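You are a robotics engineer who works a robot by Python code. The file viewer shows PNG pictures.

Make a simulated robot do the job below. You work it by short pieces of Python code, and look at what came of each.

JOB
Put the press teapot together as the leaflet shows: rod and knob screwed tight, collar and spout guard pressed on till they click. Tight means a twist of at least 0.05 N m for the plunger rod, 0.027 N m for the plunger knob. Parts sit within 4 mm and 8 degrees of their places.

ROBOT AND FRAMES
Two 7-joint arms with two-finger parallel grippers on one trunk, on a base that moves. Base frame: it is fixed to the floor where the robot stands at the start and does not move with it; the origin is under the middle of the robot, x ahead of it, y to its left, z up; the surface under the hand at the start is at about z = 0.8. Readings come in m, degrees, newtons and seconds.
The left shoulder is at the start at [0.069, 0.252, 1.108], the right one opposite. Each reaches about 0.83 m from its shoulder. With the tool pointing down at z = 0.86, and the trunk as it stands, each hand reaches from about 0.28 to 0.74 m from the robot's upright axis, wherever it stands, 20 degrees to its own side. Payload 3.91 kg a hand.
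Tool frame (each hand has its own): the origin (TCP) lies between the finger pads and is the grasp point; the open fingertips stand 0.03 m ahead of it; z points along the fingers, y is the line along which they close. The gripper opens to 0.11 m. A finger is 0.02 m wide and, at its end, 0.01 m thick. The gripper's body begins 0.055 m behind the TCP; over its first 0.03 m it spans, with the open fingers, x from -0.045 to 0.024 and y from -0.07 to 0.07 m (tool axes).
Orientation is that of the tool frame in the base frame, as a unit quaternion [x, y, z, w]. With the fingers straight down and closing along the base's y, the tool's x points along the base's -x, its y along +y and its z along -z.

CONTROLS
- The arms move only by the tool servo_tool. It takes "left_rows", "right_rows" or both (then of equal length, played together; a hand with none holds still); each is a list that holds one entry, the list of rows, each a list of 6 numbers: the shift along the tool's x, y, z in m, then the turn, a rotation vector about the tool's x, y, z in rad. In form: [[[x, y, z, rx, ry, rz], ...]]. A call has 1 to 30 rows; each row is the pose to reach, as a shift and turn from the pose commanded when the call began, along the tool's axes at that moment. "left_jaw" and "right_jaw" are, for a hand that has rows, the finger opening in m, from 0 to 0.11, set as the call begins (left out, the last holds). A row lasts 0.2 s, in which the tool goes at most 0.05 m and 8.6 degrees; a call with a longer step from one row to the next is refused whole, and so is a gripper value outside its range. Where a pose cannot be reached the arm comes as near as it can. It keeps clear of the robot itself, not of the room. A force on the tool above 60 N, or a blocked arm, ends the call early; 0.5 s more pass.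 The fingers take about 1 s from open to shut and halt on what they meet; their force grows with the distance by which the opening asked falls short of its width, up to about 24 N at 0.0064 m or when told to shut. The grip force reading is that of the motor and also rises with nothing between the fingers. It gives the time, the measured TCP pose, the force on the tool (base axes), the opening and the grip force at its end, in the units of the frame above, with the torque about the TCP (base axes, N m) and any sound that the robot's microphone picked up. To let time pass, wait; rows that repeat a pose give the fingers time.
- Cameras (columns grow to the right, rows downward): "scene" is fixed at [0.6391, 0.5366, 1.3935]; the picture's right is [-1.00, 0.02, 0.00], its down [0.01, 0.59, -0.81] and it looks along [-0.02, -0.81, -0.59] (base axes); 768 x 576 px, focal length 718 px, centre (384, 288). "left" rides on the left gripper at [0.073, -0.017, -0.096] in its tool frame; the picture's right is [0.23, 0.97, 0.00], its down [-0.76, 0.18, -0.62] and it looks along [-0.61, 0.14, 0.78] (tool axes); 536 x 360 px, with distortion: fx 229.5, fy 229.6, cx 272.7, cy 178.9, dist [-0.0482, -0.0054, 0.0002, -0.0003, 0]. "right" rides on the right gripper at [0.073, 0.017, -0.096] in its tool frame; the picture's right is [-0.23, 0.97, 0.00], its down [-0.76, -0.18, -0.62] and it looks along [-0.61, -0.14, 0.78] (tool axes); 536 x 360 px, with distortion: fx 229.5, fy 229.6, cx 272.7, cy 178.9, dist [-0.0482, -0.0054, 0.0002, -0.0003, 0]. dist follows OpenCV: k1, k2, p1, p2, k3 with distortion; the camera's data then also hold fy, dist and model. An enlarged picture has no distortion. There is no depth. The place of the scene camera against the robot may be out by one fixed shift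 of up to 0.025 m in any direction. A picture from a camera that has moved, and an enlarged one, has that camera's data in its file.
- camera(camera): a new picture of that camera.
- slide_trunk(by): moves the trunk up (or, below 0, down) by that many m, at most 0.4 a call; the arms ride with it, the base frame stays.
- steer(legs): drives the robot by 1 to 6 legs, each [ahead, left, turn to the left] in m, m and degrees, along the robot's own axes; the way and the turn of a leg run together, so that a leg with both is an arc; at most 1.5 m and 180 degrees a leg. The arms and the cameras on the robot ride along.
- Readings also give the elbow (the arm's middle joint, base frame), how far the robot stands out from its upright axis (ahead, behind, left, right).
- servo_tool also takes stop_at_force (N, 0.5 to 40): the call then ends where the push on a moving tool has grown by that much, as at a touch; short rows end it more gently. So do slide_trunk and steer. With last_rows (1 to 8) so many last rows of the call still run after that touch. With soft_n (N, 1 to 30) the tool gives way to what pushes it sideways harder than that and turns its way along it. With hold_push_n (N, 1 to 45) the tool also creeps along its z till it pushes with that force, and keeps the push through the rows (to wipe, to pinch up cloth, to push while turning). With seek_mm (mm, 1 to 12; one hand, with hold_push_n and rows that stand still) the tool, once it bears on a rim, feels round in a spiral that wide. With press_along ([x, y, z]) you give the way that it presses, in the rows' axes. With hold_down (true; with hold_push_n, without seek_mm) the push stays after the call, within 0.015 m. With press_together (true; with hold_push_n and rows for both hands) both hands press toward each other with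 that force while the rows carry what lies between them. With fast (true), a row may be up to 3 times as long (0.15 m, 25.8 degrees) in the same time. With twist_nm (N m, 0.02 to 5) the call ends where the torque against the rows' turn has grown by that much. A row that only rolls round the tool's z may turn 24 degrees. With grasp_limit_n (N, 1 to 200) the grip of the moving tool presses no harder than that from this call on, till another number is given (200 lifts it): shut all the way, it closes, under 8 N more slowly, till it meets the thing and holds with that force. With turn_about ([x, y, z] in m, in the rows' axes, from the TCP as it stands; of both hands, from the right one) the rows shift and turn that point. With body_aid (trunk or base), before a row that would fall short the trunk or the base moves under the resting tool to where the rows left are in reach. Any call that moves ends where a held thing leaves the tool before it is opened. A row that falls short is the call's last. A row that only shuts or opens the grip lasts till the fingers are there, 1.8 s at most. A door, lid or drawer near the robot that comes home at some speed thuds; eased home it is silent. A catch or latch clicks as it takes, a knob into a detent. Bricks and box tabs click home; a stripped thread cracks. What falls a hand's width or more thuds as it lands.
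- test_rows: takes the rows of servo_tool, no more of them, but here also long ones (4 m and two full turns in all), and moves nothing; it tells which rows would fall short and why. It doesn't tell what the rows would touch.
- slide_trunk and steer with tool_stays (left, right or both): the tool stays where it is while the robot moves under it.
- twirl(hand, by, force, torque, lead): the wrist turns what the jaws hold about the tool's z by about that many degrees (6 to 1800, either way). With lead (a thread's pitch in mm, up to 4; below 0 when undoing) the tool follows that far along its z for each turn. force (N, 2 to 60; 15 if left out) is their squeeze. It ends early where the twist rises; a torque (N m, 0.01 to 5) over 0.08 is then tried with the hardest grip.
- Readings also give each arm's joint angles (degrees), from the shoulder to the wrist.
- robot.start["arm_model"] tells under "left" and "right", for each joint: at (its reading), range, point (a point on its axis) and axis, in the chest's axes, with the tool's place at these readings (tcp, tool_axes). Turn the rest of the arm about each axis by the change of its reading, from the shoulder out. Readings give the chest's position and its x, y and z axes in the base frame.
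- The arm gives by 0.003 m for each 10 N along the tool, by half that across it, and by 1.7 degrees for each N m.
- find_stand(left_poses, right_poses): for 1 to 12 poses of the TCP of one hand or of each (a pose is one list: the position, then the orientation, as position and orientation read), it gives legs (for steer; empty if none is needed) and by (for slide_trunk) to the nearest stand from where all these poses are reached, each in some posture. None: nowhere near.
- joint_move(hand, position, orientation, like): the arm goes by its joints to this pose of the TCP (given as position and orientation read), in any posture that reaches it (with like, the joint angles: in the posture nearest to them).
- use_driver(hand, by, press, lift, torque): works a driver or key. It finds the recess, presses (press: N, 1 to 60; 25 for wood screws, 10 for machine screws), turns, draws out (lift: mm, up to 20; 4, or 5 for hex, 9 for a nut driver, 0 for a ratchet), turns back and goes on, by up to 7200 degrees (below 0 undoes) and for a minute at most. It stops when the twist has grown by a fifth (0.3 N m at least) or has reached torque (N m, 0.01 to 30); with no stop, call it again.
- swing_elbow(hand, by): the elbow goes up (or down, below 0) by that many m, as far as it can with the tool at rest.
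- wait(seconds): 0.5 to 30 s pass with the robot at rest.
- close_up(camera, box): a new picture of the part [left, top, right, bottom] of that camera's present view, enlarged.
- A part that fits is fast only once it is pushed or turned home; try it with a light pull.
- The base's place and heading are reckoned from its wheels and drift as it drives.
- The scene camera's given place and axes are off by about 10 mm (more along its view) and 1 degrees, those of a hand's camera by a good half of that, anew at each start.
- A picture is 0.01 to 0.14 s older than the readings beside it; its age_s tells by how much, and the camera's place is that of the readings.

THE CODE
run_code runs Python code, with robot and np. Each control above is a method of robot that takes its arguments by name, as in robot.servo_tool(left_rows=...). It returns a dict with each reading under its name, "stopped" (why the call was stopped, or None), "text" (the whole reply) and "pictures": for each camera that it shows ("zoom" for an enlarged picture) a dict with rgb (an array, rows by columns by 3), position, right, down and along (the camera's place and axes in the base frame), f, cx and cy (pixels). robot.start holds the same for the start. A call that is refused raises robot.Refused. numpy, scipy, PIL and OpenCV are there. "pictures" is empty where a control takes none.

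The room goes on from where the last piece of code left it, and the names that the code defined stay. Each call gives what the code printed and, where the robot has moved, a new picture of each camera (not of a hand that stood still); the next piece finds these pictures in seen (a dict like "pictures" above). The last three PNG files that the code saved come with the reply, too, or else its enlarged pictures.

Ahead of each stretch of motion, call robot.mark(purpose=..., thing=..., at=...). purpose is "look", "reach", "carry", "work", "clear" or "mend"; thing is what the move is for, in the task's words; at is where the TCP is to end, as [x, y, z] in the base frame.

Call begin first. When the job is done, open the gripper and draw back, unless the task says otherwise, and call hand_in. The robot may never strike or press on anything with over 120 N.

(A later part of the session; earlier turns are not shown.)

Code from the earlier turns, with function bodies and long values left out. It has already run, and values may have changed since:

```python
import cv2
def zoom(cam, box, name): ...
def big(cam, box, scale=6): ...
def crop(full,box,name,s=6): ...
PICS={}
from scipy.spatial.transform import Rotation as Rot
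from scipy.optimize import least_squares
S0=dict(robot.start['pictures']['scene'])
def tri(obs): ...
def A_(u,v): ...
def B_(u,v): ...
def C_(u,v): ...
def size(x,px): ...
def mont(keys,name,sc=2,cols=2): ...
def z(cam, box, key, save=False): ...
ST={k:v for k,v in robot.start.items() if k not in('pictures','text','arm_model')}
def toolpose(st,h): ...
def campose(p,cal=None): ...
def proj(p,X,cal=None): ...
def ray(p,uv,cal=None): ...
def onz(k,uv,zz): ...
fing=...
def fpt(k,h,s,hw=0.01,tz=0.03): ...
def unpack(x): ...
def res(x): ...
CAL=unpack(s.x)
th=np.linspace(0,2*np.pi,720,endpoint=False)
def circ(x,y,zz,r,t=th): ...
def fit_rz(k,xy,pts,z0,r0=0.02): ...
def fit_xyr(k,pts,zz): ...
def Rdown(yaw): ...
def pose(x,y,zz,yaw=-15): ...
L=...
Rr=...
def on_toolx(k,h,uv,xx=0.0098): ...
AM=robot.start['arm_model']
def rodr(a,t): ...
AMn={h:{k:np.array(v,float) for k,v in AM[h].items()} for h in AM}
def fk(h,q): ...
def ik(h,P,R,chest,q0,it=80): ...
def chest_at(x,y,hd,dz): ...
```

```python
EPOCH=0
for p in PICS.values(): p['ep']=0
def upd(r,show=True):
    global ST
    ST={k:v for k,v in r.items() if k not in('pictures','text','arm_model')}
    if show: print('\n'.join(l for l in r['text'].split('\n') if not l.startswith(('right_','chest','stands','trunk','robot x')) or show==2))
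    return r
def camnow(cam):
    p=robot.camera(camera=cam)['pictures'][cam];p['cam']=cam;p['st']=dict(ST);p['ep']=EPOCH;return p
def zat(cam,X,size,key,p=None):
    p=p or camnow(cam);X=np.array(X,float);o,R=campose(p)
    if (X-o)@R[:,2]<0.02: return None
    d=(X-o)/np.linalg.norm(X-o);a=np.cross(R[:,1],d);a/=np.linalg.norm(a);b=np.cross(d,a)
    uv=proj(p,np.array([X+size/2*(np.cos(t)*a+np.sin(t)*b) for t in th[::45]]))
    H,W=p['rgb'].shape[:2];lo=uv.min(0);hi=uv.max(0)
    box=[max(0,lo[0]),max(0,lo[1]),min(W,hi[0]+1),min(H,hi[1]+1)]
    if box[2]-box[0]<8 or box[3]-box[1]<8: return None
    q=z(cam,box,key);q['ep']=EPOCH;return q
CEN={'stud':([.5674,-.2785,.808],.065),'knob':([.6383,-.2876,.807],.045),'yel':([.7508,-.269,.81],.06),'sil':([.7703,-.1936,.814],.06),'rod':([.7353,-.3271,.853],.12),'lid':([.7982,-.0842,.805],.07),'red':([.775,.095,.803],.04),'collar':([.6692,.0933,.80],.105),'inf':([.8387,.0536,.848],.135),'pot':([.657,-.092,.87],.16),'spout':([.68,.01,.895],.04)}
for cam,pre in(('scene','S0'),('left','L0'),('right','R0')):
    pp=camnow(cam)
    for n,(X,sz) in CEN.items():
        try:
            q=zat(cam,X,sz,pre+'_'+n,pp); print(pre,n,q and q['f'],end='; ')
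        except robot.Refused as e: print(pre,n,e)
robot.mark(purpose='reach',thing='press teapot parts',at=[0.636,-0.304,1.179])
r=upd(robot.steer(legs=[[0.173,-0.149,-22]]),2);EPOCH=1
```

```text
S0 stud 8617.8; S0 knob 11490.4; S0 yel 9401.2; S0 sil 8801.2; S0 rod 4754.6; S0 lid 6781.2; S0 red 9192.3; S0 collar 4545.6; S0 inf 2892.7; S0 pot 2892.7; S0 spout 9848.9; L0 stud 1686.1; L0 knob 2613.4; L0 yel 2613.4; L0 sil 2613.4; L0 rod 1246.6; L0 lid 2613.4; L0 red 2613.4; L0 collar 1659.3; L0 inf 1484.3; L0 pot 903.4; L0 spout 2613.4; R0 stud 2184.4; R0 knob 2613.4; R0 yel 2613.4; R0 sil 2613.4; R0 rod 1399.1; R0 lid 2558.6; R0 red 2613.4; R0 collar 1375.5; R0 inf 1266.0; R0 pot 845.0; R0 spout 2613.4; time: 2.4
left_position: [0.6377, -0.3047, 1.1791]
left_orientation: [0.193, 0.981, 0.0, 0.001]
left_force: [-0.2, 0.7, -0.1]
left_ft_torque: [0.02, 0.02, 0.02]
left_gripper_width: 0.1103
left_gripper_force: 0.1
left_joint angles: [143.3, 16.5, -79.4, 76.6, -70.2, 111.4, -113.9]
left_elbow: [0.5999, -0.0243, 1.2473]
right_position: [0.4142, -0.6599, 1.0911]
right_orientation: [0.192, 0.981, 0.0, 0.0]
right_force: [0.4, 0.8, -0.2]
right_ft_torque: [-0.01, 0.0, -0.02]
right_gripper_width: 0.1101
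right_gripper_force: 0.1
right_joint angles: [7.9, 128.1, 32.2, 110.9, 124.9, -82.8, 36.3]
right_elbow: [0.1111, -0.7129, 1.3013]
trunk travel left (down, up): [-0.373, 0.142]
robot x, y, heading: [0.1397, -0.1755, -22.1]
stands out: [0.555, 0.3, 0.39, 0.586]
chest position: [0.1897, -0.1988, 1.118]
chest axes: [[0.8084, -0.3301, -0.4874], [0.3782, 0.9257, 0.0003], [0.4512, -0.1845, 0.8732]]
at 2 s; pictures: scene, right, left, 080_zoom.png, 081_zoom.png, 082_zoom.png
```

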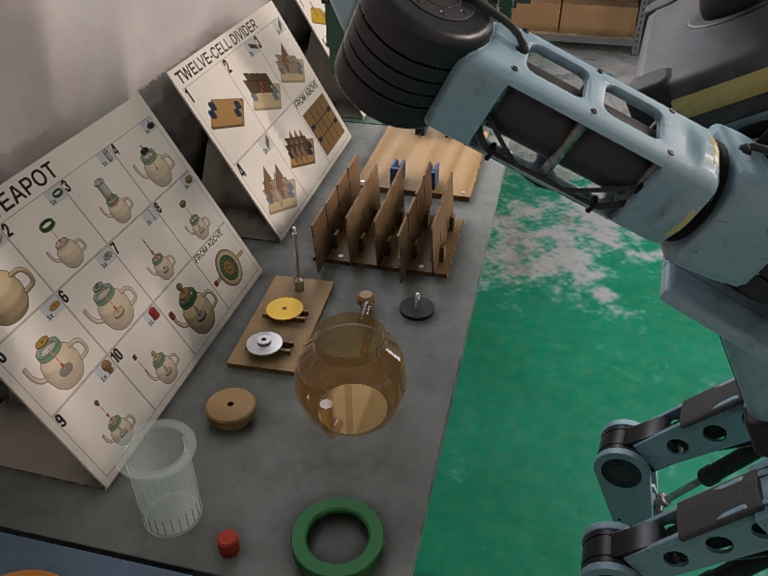

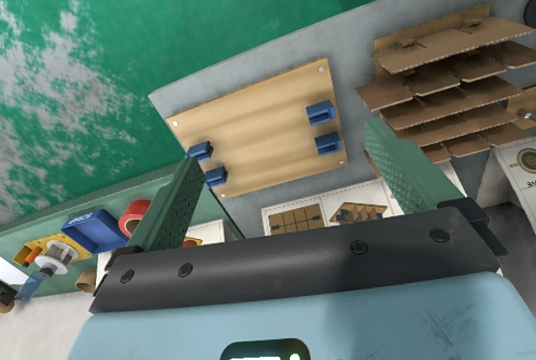

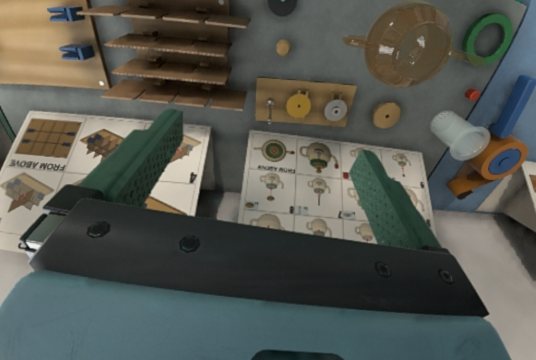

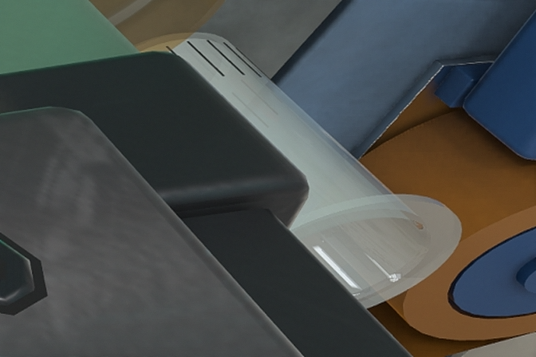

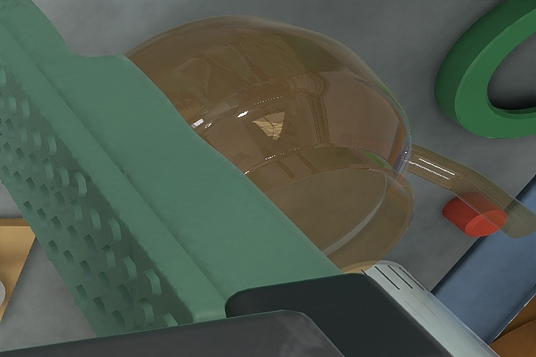

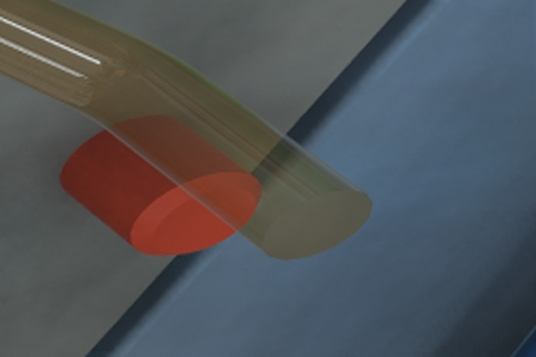

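```python
def grab(cam,pre,ns=None):
    pp=camnow(cam);PICS[pre]=pp;ks=[]
    for n in (ns or CEN):
        X,sz=CEN[n]
        try:
            if zat(cam,X,sz,pre+'_'+n,pp) is not None: ks.append(pre+'_'+n)
        except robot.Refused as e: print(pre,n,e)
    return ks
ks=grab('left','L1')
P,R=toolpose(ST,'left');p=PICS['L1'];print((p['position']-P)@R,R.T@np.array([p['right'],p['down'],p['along']]).T)
print(camnow('scene')['position'])
mont(ks,'a.png',0.9,4);mont(['S0_'+n for n in CEN],'b.png',0.63,4);mont(['L0_'+n for n in CEN],'c.png',0.9,4)
```

```text
[ 0.073  -0.017  -0.0951] [[ 0.2289 -0.7628 -0.6048]
 [ 0.9734  0.1789  0.1427]
 [-0.0007 -0.6213  0.7834]]
[0.6391 0.5367 1.3935]
a.png cell 482 321
b.png cell 484 363
c.png cell 482 321
at 2 s; pictures: a.png, b.png, c.png
```

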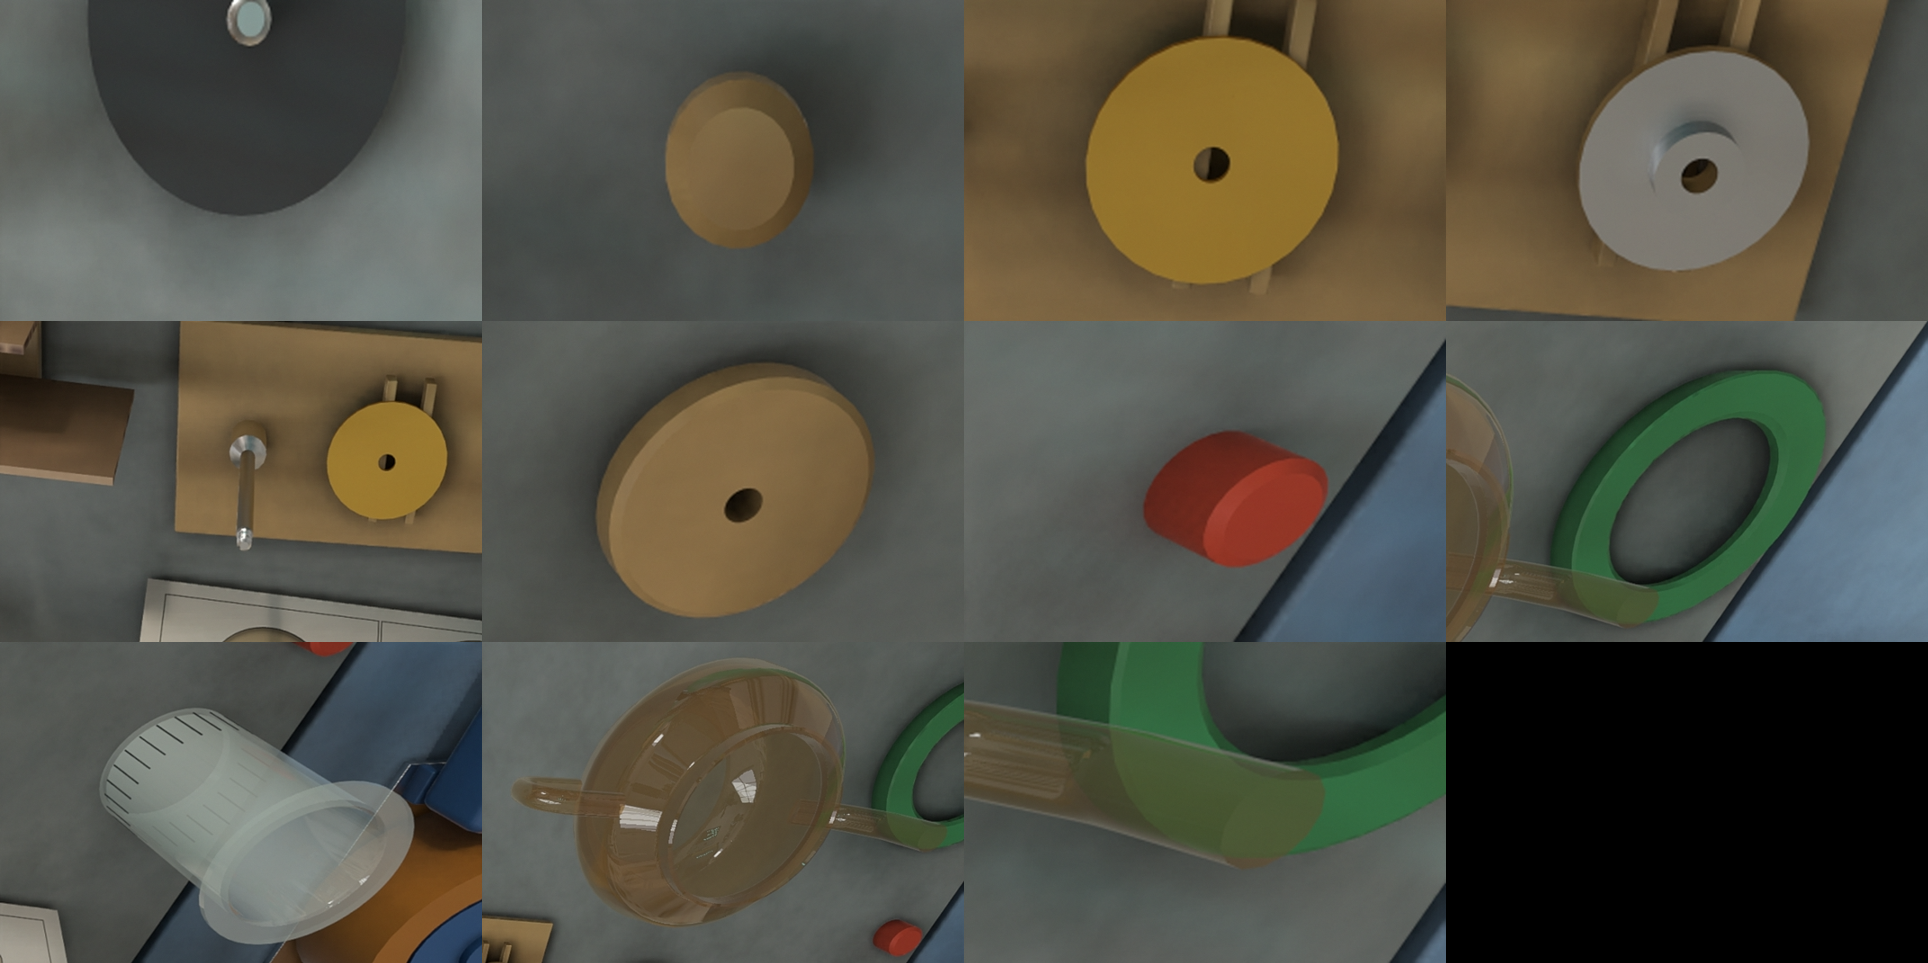

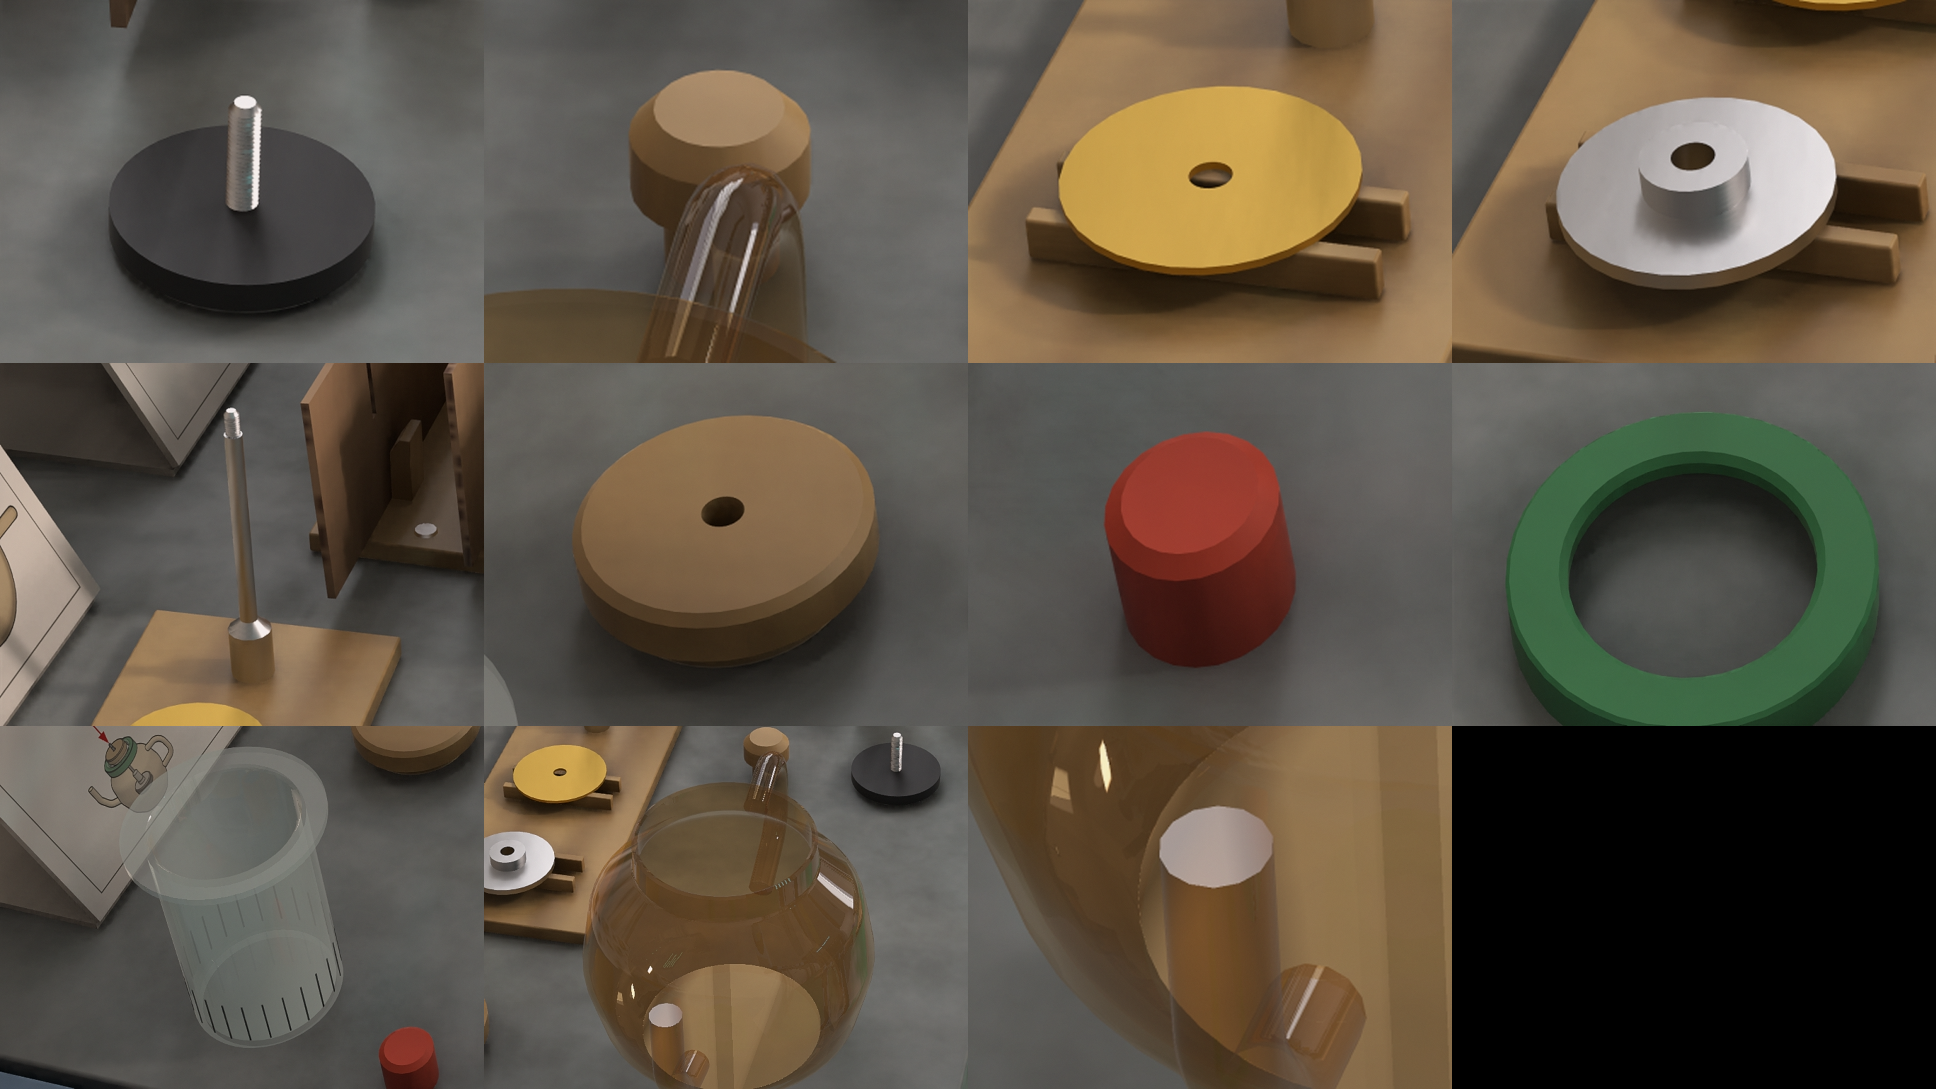

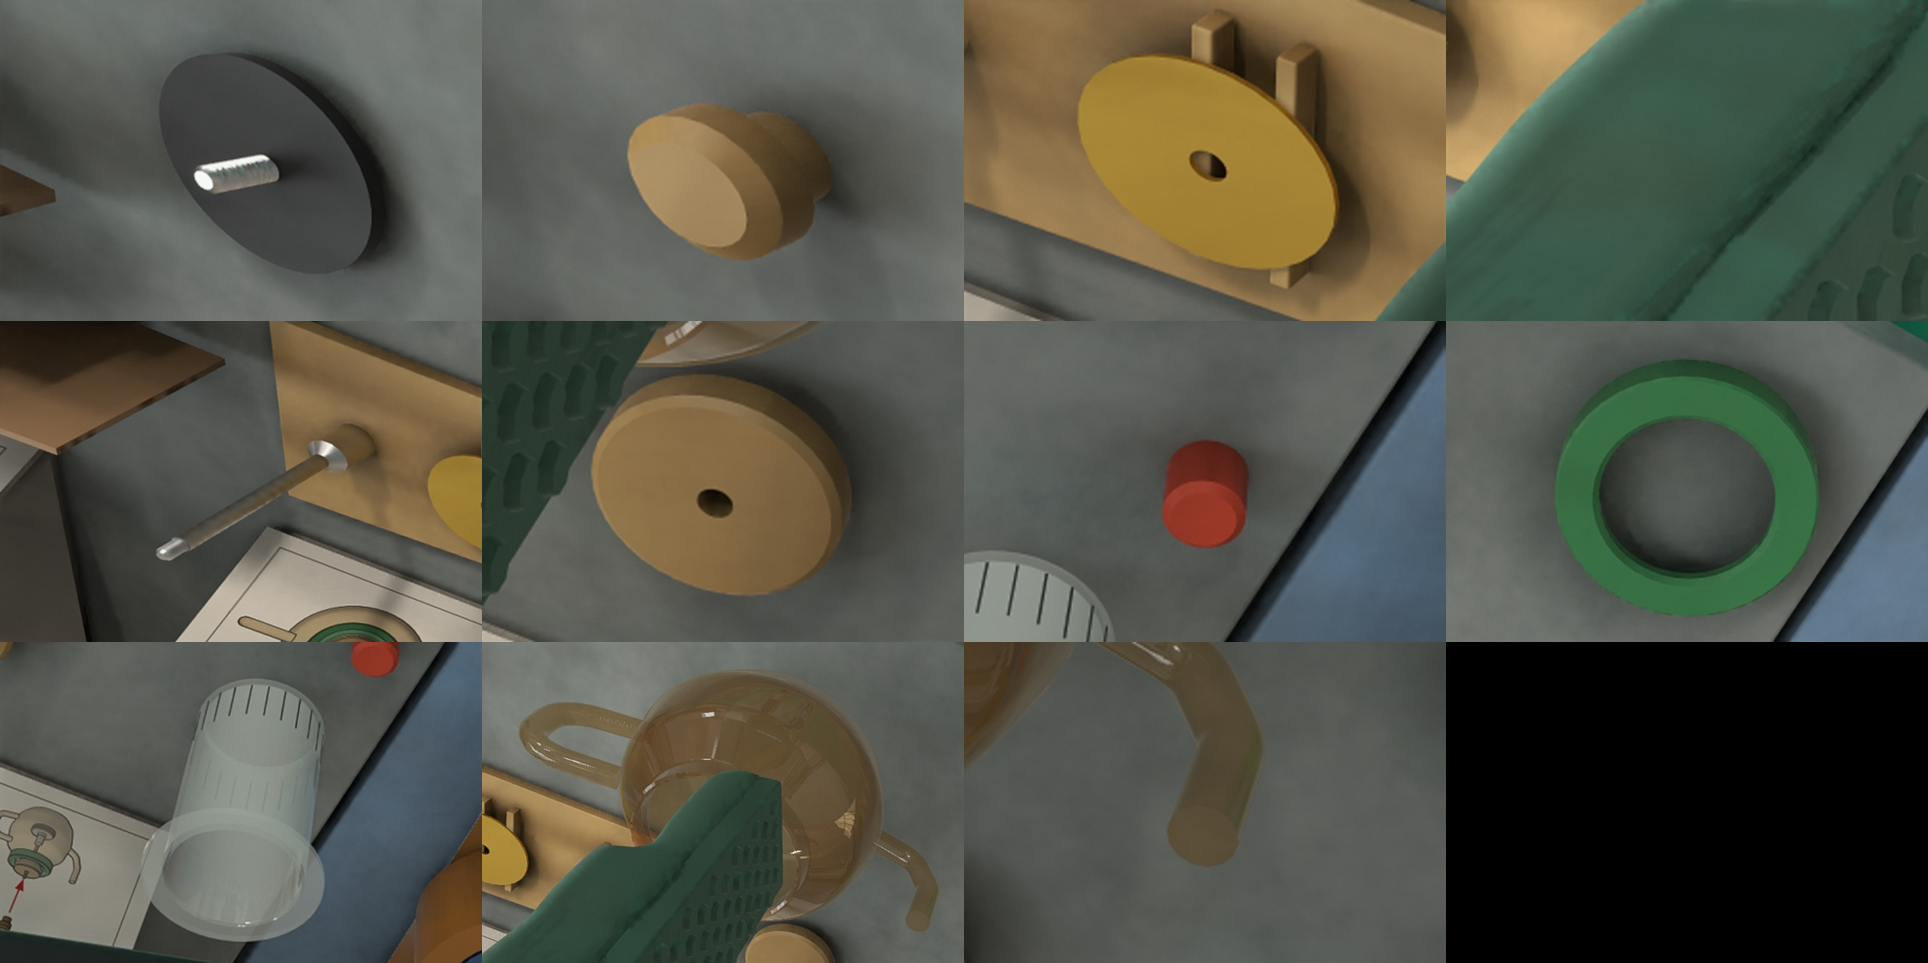

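```python
from scipy.ndimage import map_coordinates, gaussian_filter
def orth(M): u,_,v=np.linalg.svd(M);return u@v
MOUNT={'left':(np.array([.073,-.017,-.096]),orth(np.array([[.228,-.762,-.606],[.9736,.179,.1415],[0,-.6225,.7826]]))),
       'right':(np.array([.073,.017,-.096]),orth(np.array([[-.228,-.762,-.606],[.9736,-.179,-.1415],[0,-.6225,.7826]])))}
SC0=(np.array(S0['position']),orth(np.array([S0['right'],S0['down'],S0['along']]).T))
CAL['ep0']=np.zeros(3);CAL['hw']=np.array([0.0098])
def vid(p): return 'v_%s_%.1f'%(p['cam'],p['st']['time'])
def viewtool(p,cal=None):
    cal=cal or CAL;P,R=toolpose(p['st'],p['cam']);c=cal.get(vid(p))
    if c is not None: P=P+c[:3];R=Rot.from_rotvec(c[3:]).as_matrix()@R
    if p.get('ep',1)==0:
        e=cal['ep0'];Rz=rodr([0,0,1],e[2]);P=Rz@P+[e[0],e[1],0];R=Rz@R
    return P,R
def campose(p,cal=None):
    cal=cal or CAL;c=cal[p['cam']]
    if p['cam']=='scene': o,R=SC0
    else:
        P,Rt=viewtool(p,cal);m=MOUNT[p['cam']];o=P+Rt@m[0];R=Rt@m[1]
    return o+R@c[:3],R@Rot.from_rotvec(c[3:]).as_matrix()
def samp(im,uv): return np.stack([map_coordinates(im[...,c],[uv[...,1]-.5,uv[...,0]-.5],order=1,mode='nearest') for c in range(3)],-1)
def getim(p):
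    return gaussian_filter(np.sqrt(p['rgb'].astype(np.float32)+5)*20,(.8,.8,0))
def cuv(p,c,r,t):
    uv=proj(p,circ(*c,r,t));d=proj(p,circ(*c,r,t+1e-3))-uv;n=np.c_[d[:,1],-d[:,0]];n/=np.linalg.norm(n,axis=1)[:,None]
    H,W=p['rgb'].shape[:2];ok=(uv[:,0]>4)&(uv[:,0]<W-4)&(uv[:,1]>4)&(uv[:,1]<H-4);return uv[ok],n[ok]
def backz(p,uv,zz):
    o,R=campose(p);uv=np.atleast_2d(uv);d=np.c_[(uv[:,0]-p['cx'])/p['f'],(uv[:,1]-p['cy'])/p['f'],np.ones(len(uv))]@R.T;return o+d*((zz-o[2])/d[:,2])[:,None]
def arc(p,c,a):
    if a is None: return th[::4]
    o,_=campose(p);a0=np.arctan2(o[1]-c[1],o[0]-c[0]);return a0+np.radians(np.concatenate([np.arange(a[i],a[i+1],2.) for i in range(0,len(a),2)]))
def fitview(k,circles,search=0.003,win=4,fixr=False):
    # circles: list of (centre, r, arc)
    p=PICS[k];im=getim(p);U=[cuv(p,c,r,arc(p,c,a)) for c,r,a in circles]
    uv=np.concatenate([u[0][::2] for u in U]);n=np.concatenate([u[1][::2] for u in U]);vis=p['rgb'].copy()
    if len(uv)<8: return [None]*len(circles),vis
    o,R=campose(p);S=int(search*p['f']/((circles[0][0]-o)@R[:,2]))+1;g=np.arange(-S,S+.1,max(1,S/20));G=np.stack(np.meshgrid(g,g),-1).reshape(-1,1,2)
    sc=np.sqrt(np.linalg.norm(samp(im,uv+G+1.5*n)-samp(im,uv+G-1.5*n),axis=-1)).mean(1);sh=G[sc.argmax(),0];out=[]
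    for c,r,a in circles:
        c=backz(p,proj(p,c)[0]+sh,c[2])[0];r0=r;ok=True
        for w in(win,max(2,win/2),2):
            uv,n=cuv(p,c,r,arc(p,c,a))
            if len(uv)<15: ok=False;break
            s_=np.arange(-w,w+.01,.25);Q=uv[:,None]+s_[None,:,None]*n[:,None]
            gm=np.linalg.norm(samp(im,Q+.7*n[:,None])-samp(im,Q-.7*n[:,None]),axis=-1);j=gm.argmax(1);good=(j>0)&(j<len(s_)-1)&(gm.max(1)>1.2)
            E=Q[np.arange(len(Q)),j][good]
            if len(E)<12: ok=False;break
            X=backz(p,E,c[2])[:,:2];px=p['f']/((c-o)@R[:,2])
            s=least_squares(lambda q:np.r_[(np.linalg.norm(X-q[:2],axis=1)-(r0 if fixr else q[2]))*px,(q[2]-r0)*px*.05],[c[0],c[1],r],x_scale=.001,loss='cauchy',f_scale=.5);c=np.r_[s.x[:2],c[2]];r=s.x[2]
        if not ok: out.append(None);continue
        inl=np.abs(s.fun[:-1])<.8
        out.append(dict(c=c,r=r,uv=proj(p,c)[0],ang=r/np.linalg.norm(c-o),q=inl.sum()/len(arc(p,c,a))))
        for e in proj(p,circ(*c,r,arc(p,c,a)[::2])): cv2.circle(vis,(int(e[0]),int(e[1])),1,(255,0,255),-1)
    return out,vis
# objects: xy and circles (z, r)
OBJ={'stud':{'tip':[.8262,.002],'top':[.8027,.0243]},'knob':{'top':[.8192,.009]},'yel':{'top':[.8118,.025],'hole':[.8118,.0036]},'sil':{'top':[.8137,.023],'hole':[.8198,.0036]},
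'lid':{'hole':[.8142,.0043],'top':[.8142,.0275]},'red':{'top':[.813,.0086]},'collar':{'top':[.8096,.0445],'in':[.8096,.032]},'inf':{'top':[.8945,.037]},'spout':{'top':[.9053,.0067]},'rod':{'tip':[.9056,.0016]},'pot':{'rim':[.909,.04]}}
for n,d in OBJ.items():
    CAL['xy_'+n]=np.array(CEN[n][0][:2],float)
    for c,v in d.items(): CAL['c_%s_%s'%(n,c)]=np.array(v)
def cc(n,c,cal=None):
    cal=cal or CAL;v=cal['c_%s_%s'%(n,c)];return np.r_[cal['xy_'+n],v[0]],v[1]
OB={}
def measure(pre,ns,search=0.003,name=None,sc=0.9,cols=4,win=4):
    vs=[]
    for n in ns:
        k=pre+'_'+n
        if k not in PICS: continue
        out,vis=fitview(k,[(*cc(n,c),None) for c in OBJ[n]],search,win);vs.append(vis)
        for c,o in zip(OBJ[n],out):
            OB.pop((k,n,c),None)
            if o:
                print(k,c,'d',np.round((o['c']-cc(n,c)[0])[:2]*1000,2),'dia %.2f q %.2f'%(o['r']*2000,o['q']))
                if o['q']>0.55: OB[(k,n,c)]=o
    if name: mont(vs,name,sc,cols)
measure('S0',list(OBJ),.003,'a.png',.63,win=6);measure('L0',[n for n in OBJ if n not in('sil','pot')],.005,'b.png');measure('L1',list(OBJ),.005,'c.png')
```

```text
S0_stud tip d [-0.13  0.35] dia 4.08 q 1.00
S0_stud top d [-0.21  0.12] dia 49.11 q 0.65
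S0_knob top d [ 0.3  -0.41] dia 18.03 q 0.82
S0_yel top d [-0.11  0.25] dia 50.04 q 0.58
S0_yel hole d [-0.11  0.19] dia 7.20 q 0.87
S0_sil top d [0.08 0.19] dia 46.09 q 0.68
S0_sil hole d [0.09 0.19] dia 7.16 q 0.99
S0_lid hole d [-0.09  0.44] dia 8.22 q 1.00
S0_lid top d [-0.06  0.36] dia 54.23 q 0.69
S0_red top d [ 0.83 -0.11] dia 16.83 q 0.36
S0_collar top d [ 0.43 -0.4 ] dia 88.83 q 0.64
S0_collar in d [ 0.07 -0.6 ] dia 63.88 q 0.45
S0_inf top d [ 0.22 -0.42] dia 74.46 q 0.88
S0_spout top d [-0.83  0.69] dia 12.92 q 0.73
S0_rod tip d [ 0.06 -0.65] dia 3.21 q 0.98
S0_pot rim d [-0.15  0.32] dia 80.49 q 0.62
a.png cell 484 363
L0_stud tip d [-0.31 -1.71] dia 4.16 q 1.00
L0_stud top d [-0.34 -1.71] dia 49.42 q 0.97
L0_knob top d [ 1.05 -1.42] dia 18.16 q 0.89
L0_yel top d [ 0.41 -1.47] dia 50.29 q 0.96
L0_yel hole d [ 0.43 -1.54] dia 7.19 q 0.94
L0_lid hole d [ 0.89 -0.13] dia 8.18 q 1.00
L0_lid top d [ 0.98 -0.19] dia 54.52 q 0.81
L0_red top d [3.69 2.23] dia 16.71 q 0.56
L0_collar top d [2.39 1.5 ] dia 89.41 q 0.69
L0_collar in d [2.48 0.78] dia 63.47 q 0.56
L0_inf top d [2.34 0.8 ] dia 74.70 q 0.74
L0_spout top d [-0.04  0.42] dia 12.94 q 0.92
L0_rod tip d [-1.15 -1.15] dia 2.54 q 0.72
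b.png cell 482 321
L1_stud tip d [-1.42  0.97] dia 4.02 q 0.87
L1_stud top d [-1.44  1.13] dia 49.77 q 0.50
L1_knob top d [-0.1  2.1] dia 18.26 q 0.87
L1_yel top d [0.63 0.38] dia 50.83 q 0.98
L1_yel hole d [0.63 0.31] dia 7.26 q 0.93
L1_sil top d [1.69 1.17] dia 46.83 q 0.99
L1_sil hole d [1.69 1.14] dia 7.27 q 1.00
L1_lid hole d [2.58 2.94] dia 8.31 q 1.00
L1_lid top d [2.97 2.91] dia 55.51 q 0.51
L1_red top d [5.83 7.25] dia 17.27 q 0.24
L1_collar top d [3.1  6.76] dia 91.78 q 0.85
L1_collar in d [2.86 5.92] dia 61.31 q 0.90
L1_inf top d [4.83 6.49] dia 75.91 q 0.78
L1_spout top d [1.   4.48] dia 13.12 q 0.78
L1_rod tip d [-4.38  1.34] dia 2.89 q 0.63
L1_pot rim d [-2.    1.07] dia 77.97 q 0.64
c.png cell 482 321
at 2 s; pictures: a.png, b.png, c.png
```

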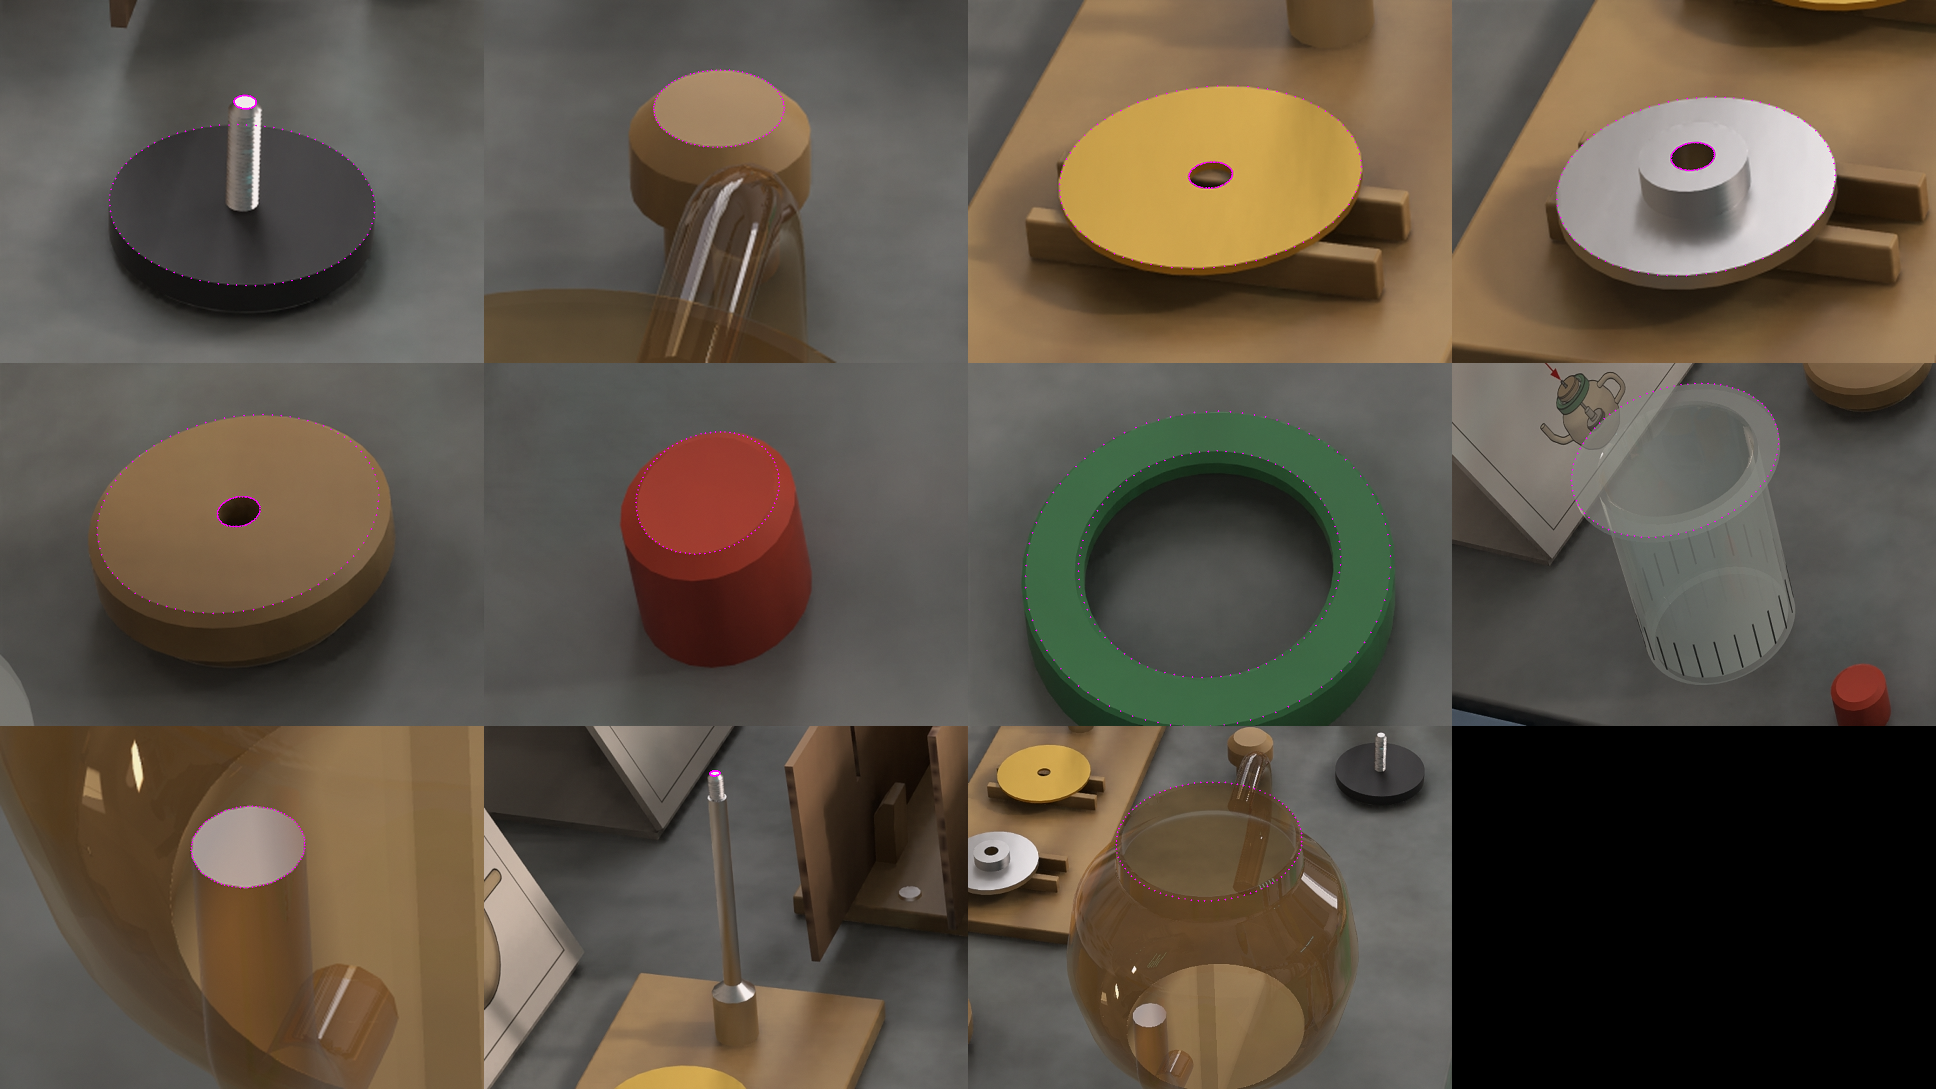

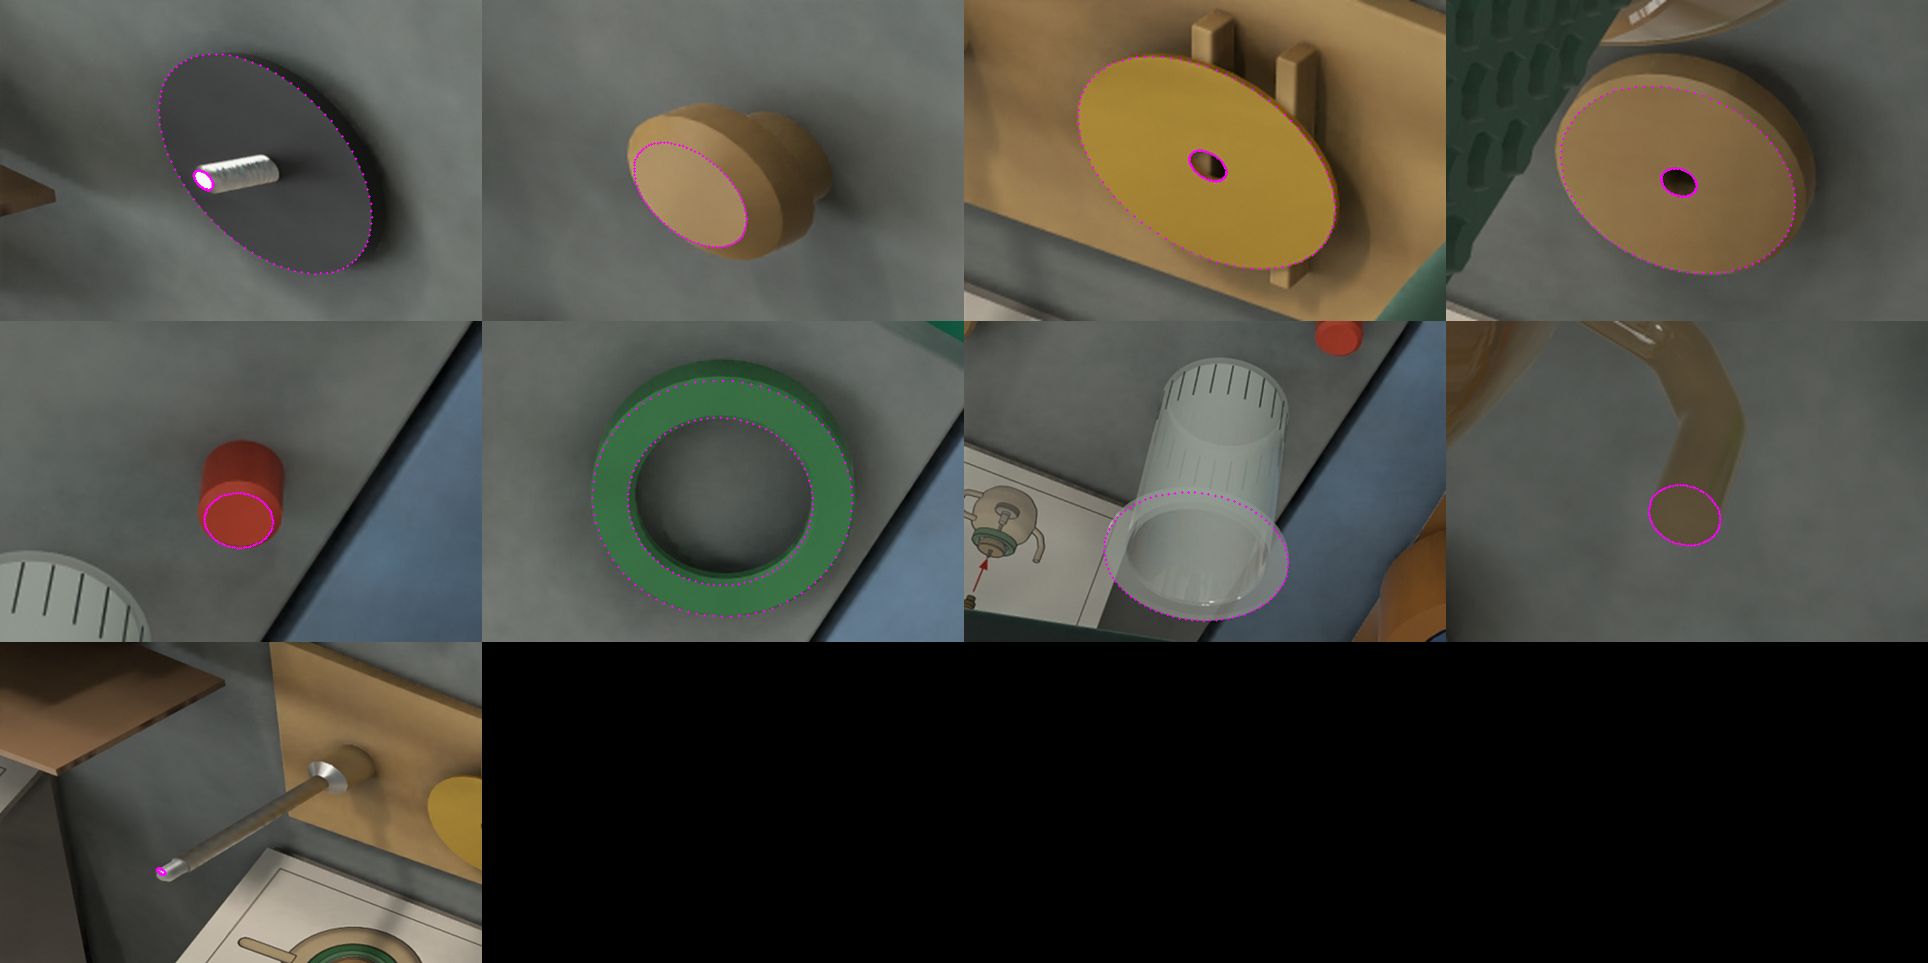

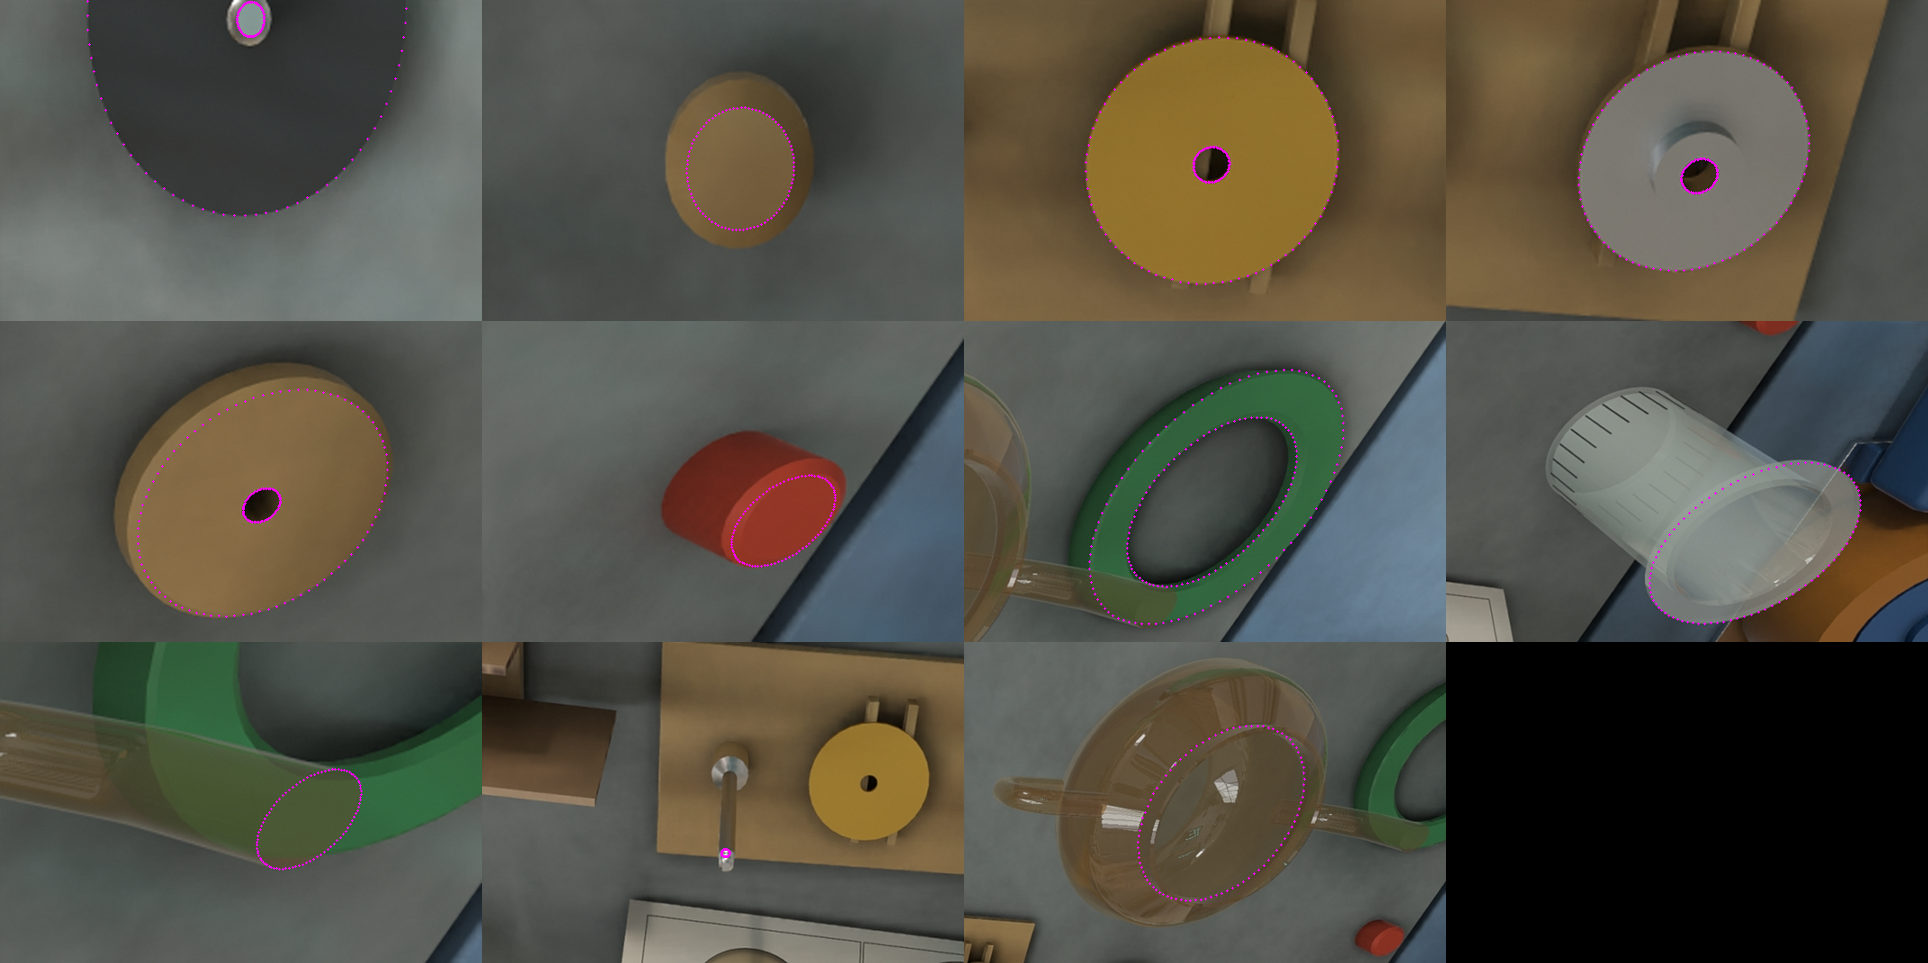

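```python
measure('R0',['stud','knob','yel','sil'],.004)
for k in [('L0_rod','rod','tip'),('L1_rod','rod','tip'),('L1_collar','collar','top'),('L1_collar','collar','in'),('L1_pot','pot','rim'),('L0_collar','collar','in')]: OB.pop(k,None)
OB[('L1_rod','rod','tip')]=dict(uv=np.array([244.5,545.5-321])/.9,ang=None,w=2)
OB[('L0_rod','rod','tip')]=dict(uv=np.array([161,555-321])/.9,ang=None,w=2)
def fpt(k,h,s,cal):
    p=dict(PICS[k]);p['cam']=h;P,R=viewtool(p,cal);return P+R@np.array([s[0]*cal['hw'][0],s[1]*p['st'][h+'_gripper_width']/2,0.03])
EXTRA=[]
def resid(cal,lab=None):
    r=[]
    def add(l,v):
        r.append(np.atleast_1d(v))
        if lab is not None: lab.append((l,np.atleast_1d(v)))
    add('scene',cal['scene']/np.array([.02,.02,.02,.012,.012,.012]))
    for h in('left','right'): add(h,cal[h]/np.array([.003,.003,.004,.007,.007,.007]))
    add('ep0',cal['ep0']/[.005,.005,.008]);add('hw',(cal['hw']-.01)/.0005)
    for k in cal:
        if k.startswith('v_'): add(k,cal[k]/[.0004,.0004,.0004,.0012,.0012,.0012])
    for k,h,s,uv in fing: add((k,s),(proj(PICS[k],fpt(k,h,s,cal),cal)[0]-uv)/2)
    cache={}
    for (k,n,c),ob in OB.items():
        p=PICS[k];key='scene' if p['cam']=='scene' else vid(p)
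        if key not in cache: cache[key]=campose(p,cal)
        o,R=cache[key];X,rad=cc(n,c,cal);v=(X-o)@R;uv=v[:2]/v[2]*p['f']+[p['cx'],p['cy']]
        sg=np.hypot(0.35,p['f']/v[2]*0.00006)*ob.get('w',1)
        e=(uv-ob['uv'])/sg
        if ob['ang']: e=np.r_[e,(rad/np.linalg.norm(v)-ob['ang'])*p['f']/sg]
        add((k,n,c),e)
    for i,f in enumerate(EXTRA): add(('extra',i),f(cal))
    return np.concatenate(r)
def BA(show=True):
    global CAL,SD
    for (k,n,c) in OB:
        if PICS[k]['cam']!='scene': CAL.setdefault(vid(PICS[k]),np.zeros(6))
    ks=list(CAL);ix=np.cumsum([0]+[len(CAL[k]) for k in ks]);x0=np.concatenate([CAL[k] for k in ks])
    un=lambda x:{k:x[ix[i]:ix[i+1]] for i,k in enumerate(ks)}
    s=least_squares(lambda x:np.r_[resid(un(x)),(x-x0)/.03],x0,x_scale=.001,loss='soft_l1',f_scale=2,max_nfev=25)
    CAL=un(s.x.copy());SD=un(np.sqrt(np.diag(np.linalg.inv(s.jac.T@s.jac))));lab=[];resid(CAL,lab)
    print('cost',round(s.cost,1),'n',len(s.fun)-len(x0))
    for l,v in lab:
        if np.abs(v).max()>2.5: print('  big',l,np.round(v,1))
    for k in ks:
        if show is True or any(t in k for t in show): print(k,np.round(CAL[k]*1000,2),'+-',np.round(SD[k]*1000,2))
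BA()
```

```text
R0_stud tip d [ 0.39 -0.75] dia 4.10 q 0.74
R0_stud top d [ 0.38 -0.68] dia 49.13 q 0.96
R0_knob top d [1.86 0.81] dia 18.12 q 0.76
R0_yel top d [-0.22 -1.07] dia 49.95 q 0.94
R0_yel hole d [-0.13 -1.1 ] dia 7.17 q 0.97
R0_sil top d [-0.17 -1.32] dia 45.95 q 0.96
R0_sil hole d [-0.22 -1.34] dia 7.16 q 1.00
cost 22.4 n 187
scene [ -1.31 -23.92   5.31   7.07   8.91   7.04] +- [1.93 1.22 1.82 1.61 2.15 2.12]
left [ 0.26  0.9   1.5  -4.85 -3.89 -3.84] +- [0.33 0.39 0.39 2.44 1.75 1.52]
right [-3.93 -2.07 -4.85 -0.34 -1.18 -0.45] +- [0.4  0.42 0.43 2.4  2.13 1.86]
ep0 [-0.13  1.45 -4.35] +- [0.91 1.36 1.78]
hw [9.86] +- [0.11]
xy_stud [ 565.98 -279.28] +- [0.89 0.68]
c_stud_tip [829.5    2.03] +- [0.87 0.05]
c_stud_top [806.38  24.43] +- [0.93 0.07]
xy_knob [ 636.91 -287.14] +- [0.92 0.67]
c_knob_top [824.39   8.96] +- [0.9  0.05]
xy_yel [ 748.52 -270.47] +- [1.04 0.75]
c_yel_top [815.68  24.92] +- [0.96 0.07]
c_yel_hole [815.73   3.57] +- [0.96 0.05]
xy_sil [ 768.57 -195.45] +- [1.07 0.8 ]
c_sil_top [817.33  22.95] +- [0.95 0.07]
c_sil_hole [823.36   3.57] +- [0.94 0.05]
xy_lid [796.64 -86.18] +- [1.17 0.93]
c_lid_hole [817.57   4.08] +- [0.95 0.05]
c_lid_top [817.64  26.96] +- [0.96 0.09]
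xy_red [777.69  93.75] +- [17.93  2.34]
c_red_top [814.89   8.29] +- [24.03  0.44]
xy_collar [669.94  91.64] +- [1.26 1.07]
c_collar_top [814.07  44.01] +- [0.92 0.13]
c_collar_in [809.6  32. ] +- [30. 30.]
xy_inf [837.35  51.38] +- [1.24 1.09]
c_inf_top [897.89  36.93] +- [0.91 0.12]
xy_spout [679.01   8.43] +- [1.04 0.88]
c_spout_top [906.94   6.43] +- [0.72 0.05]
xy_rod [ 732.65 -326.77] +- [0.88 0.68]
c_rod_tip [910.34   1.6 ] +- [0.84 0.09]
xy_pot [656.17 -93.62] +- [ 1.1  23.24]
c_pot_rim [910.94  40.06] +- [18.95  1.53]
v_left_0.0 [ 0.13  0.09  0.03  0.4  -1.23  0.05] +- [0.39 0.39 0.38 1.05 1.13 1.11]
v_left_2.4 [ 0.    0.15 -0.47 -0.07  1.16  1.1 ] +- [0.4  0.41 0.43 1.06 1.12 1.33]
v_right_0.0 [-0.12 -0.08  0.14 -0.05 -0.25  0.  ] +- [0.39 0.39 0.39 1.17 1.19 1.14]
at 2 s; pictures: none, as the robot has not moved
```

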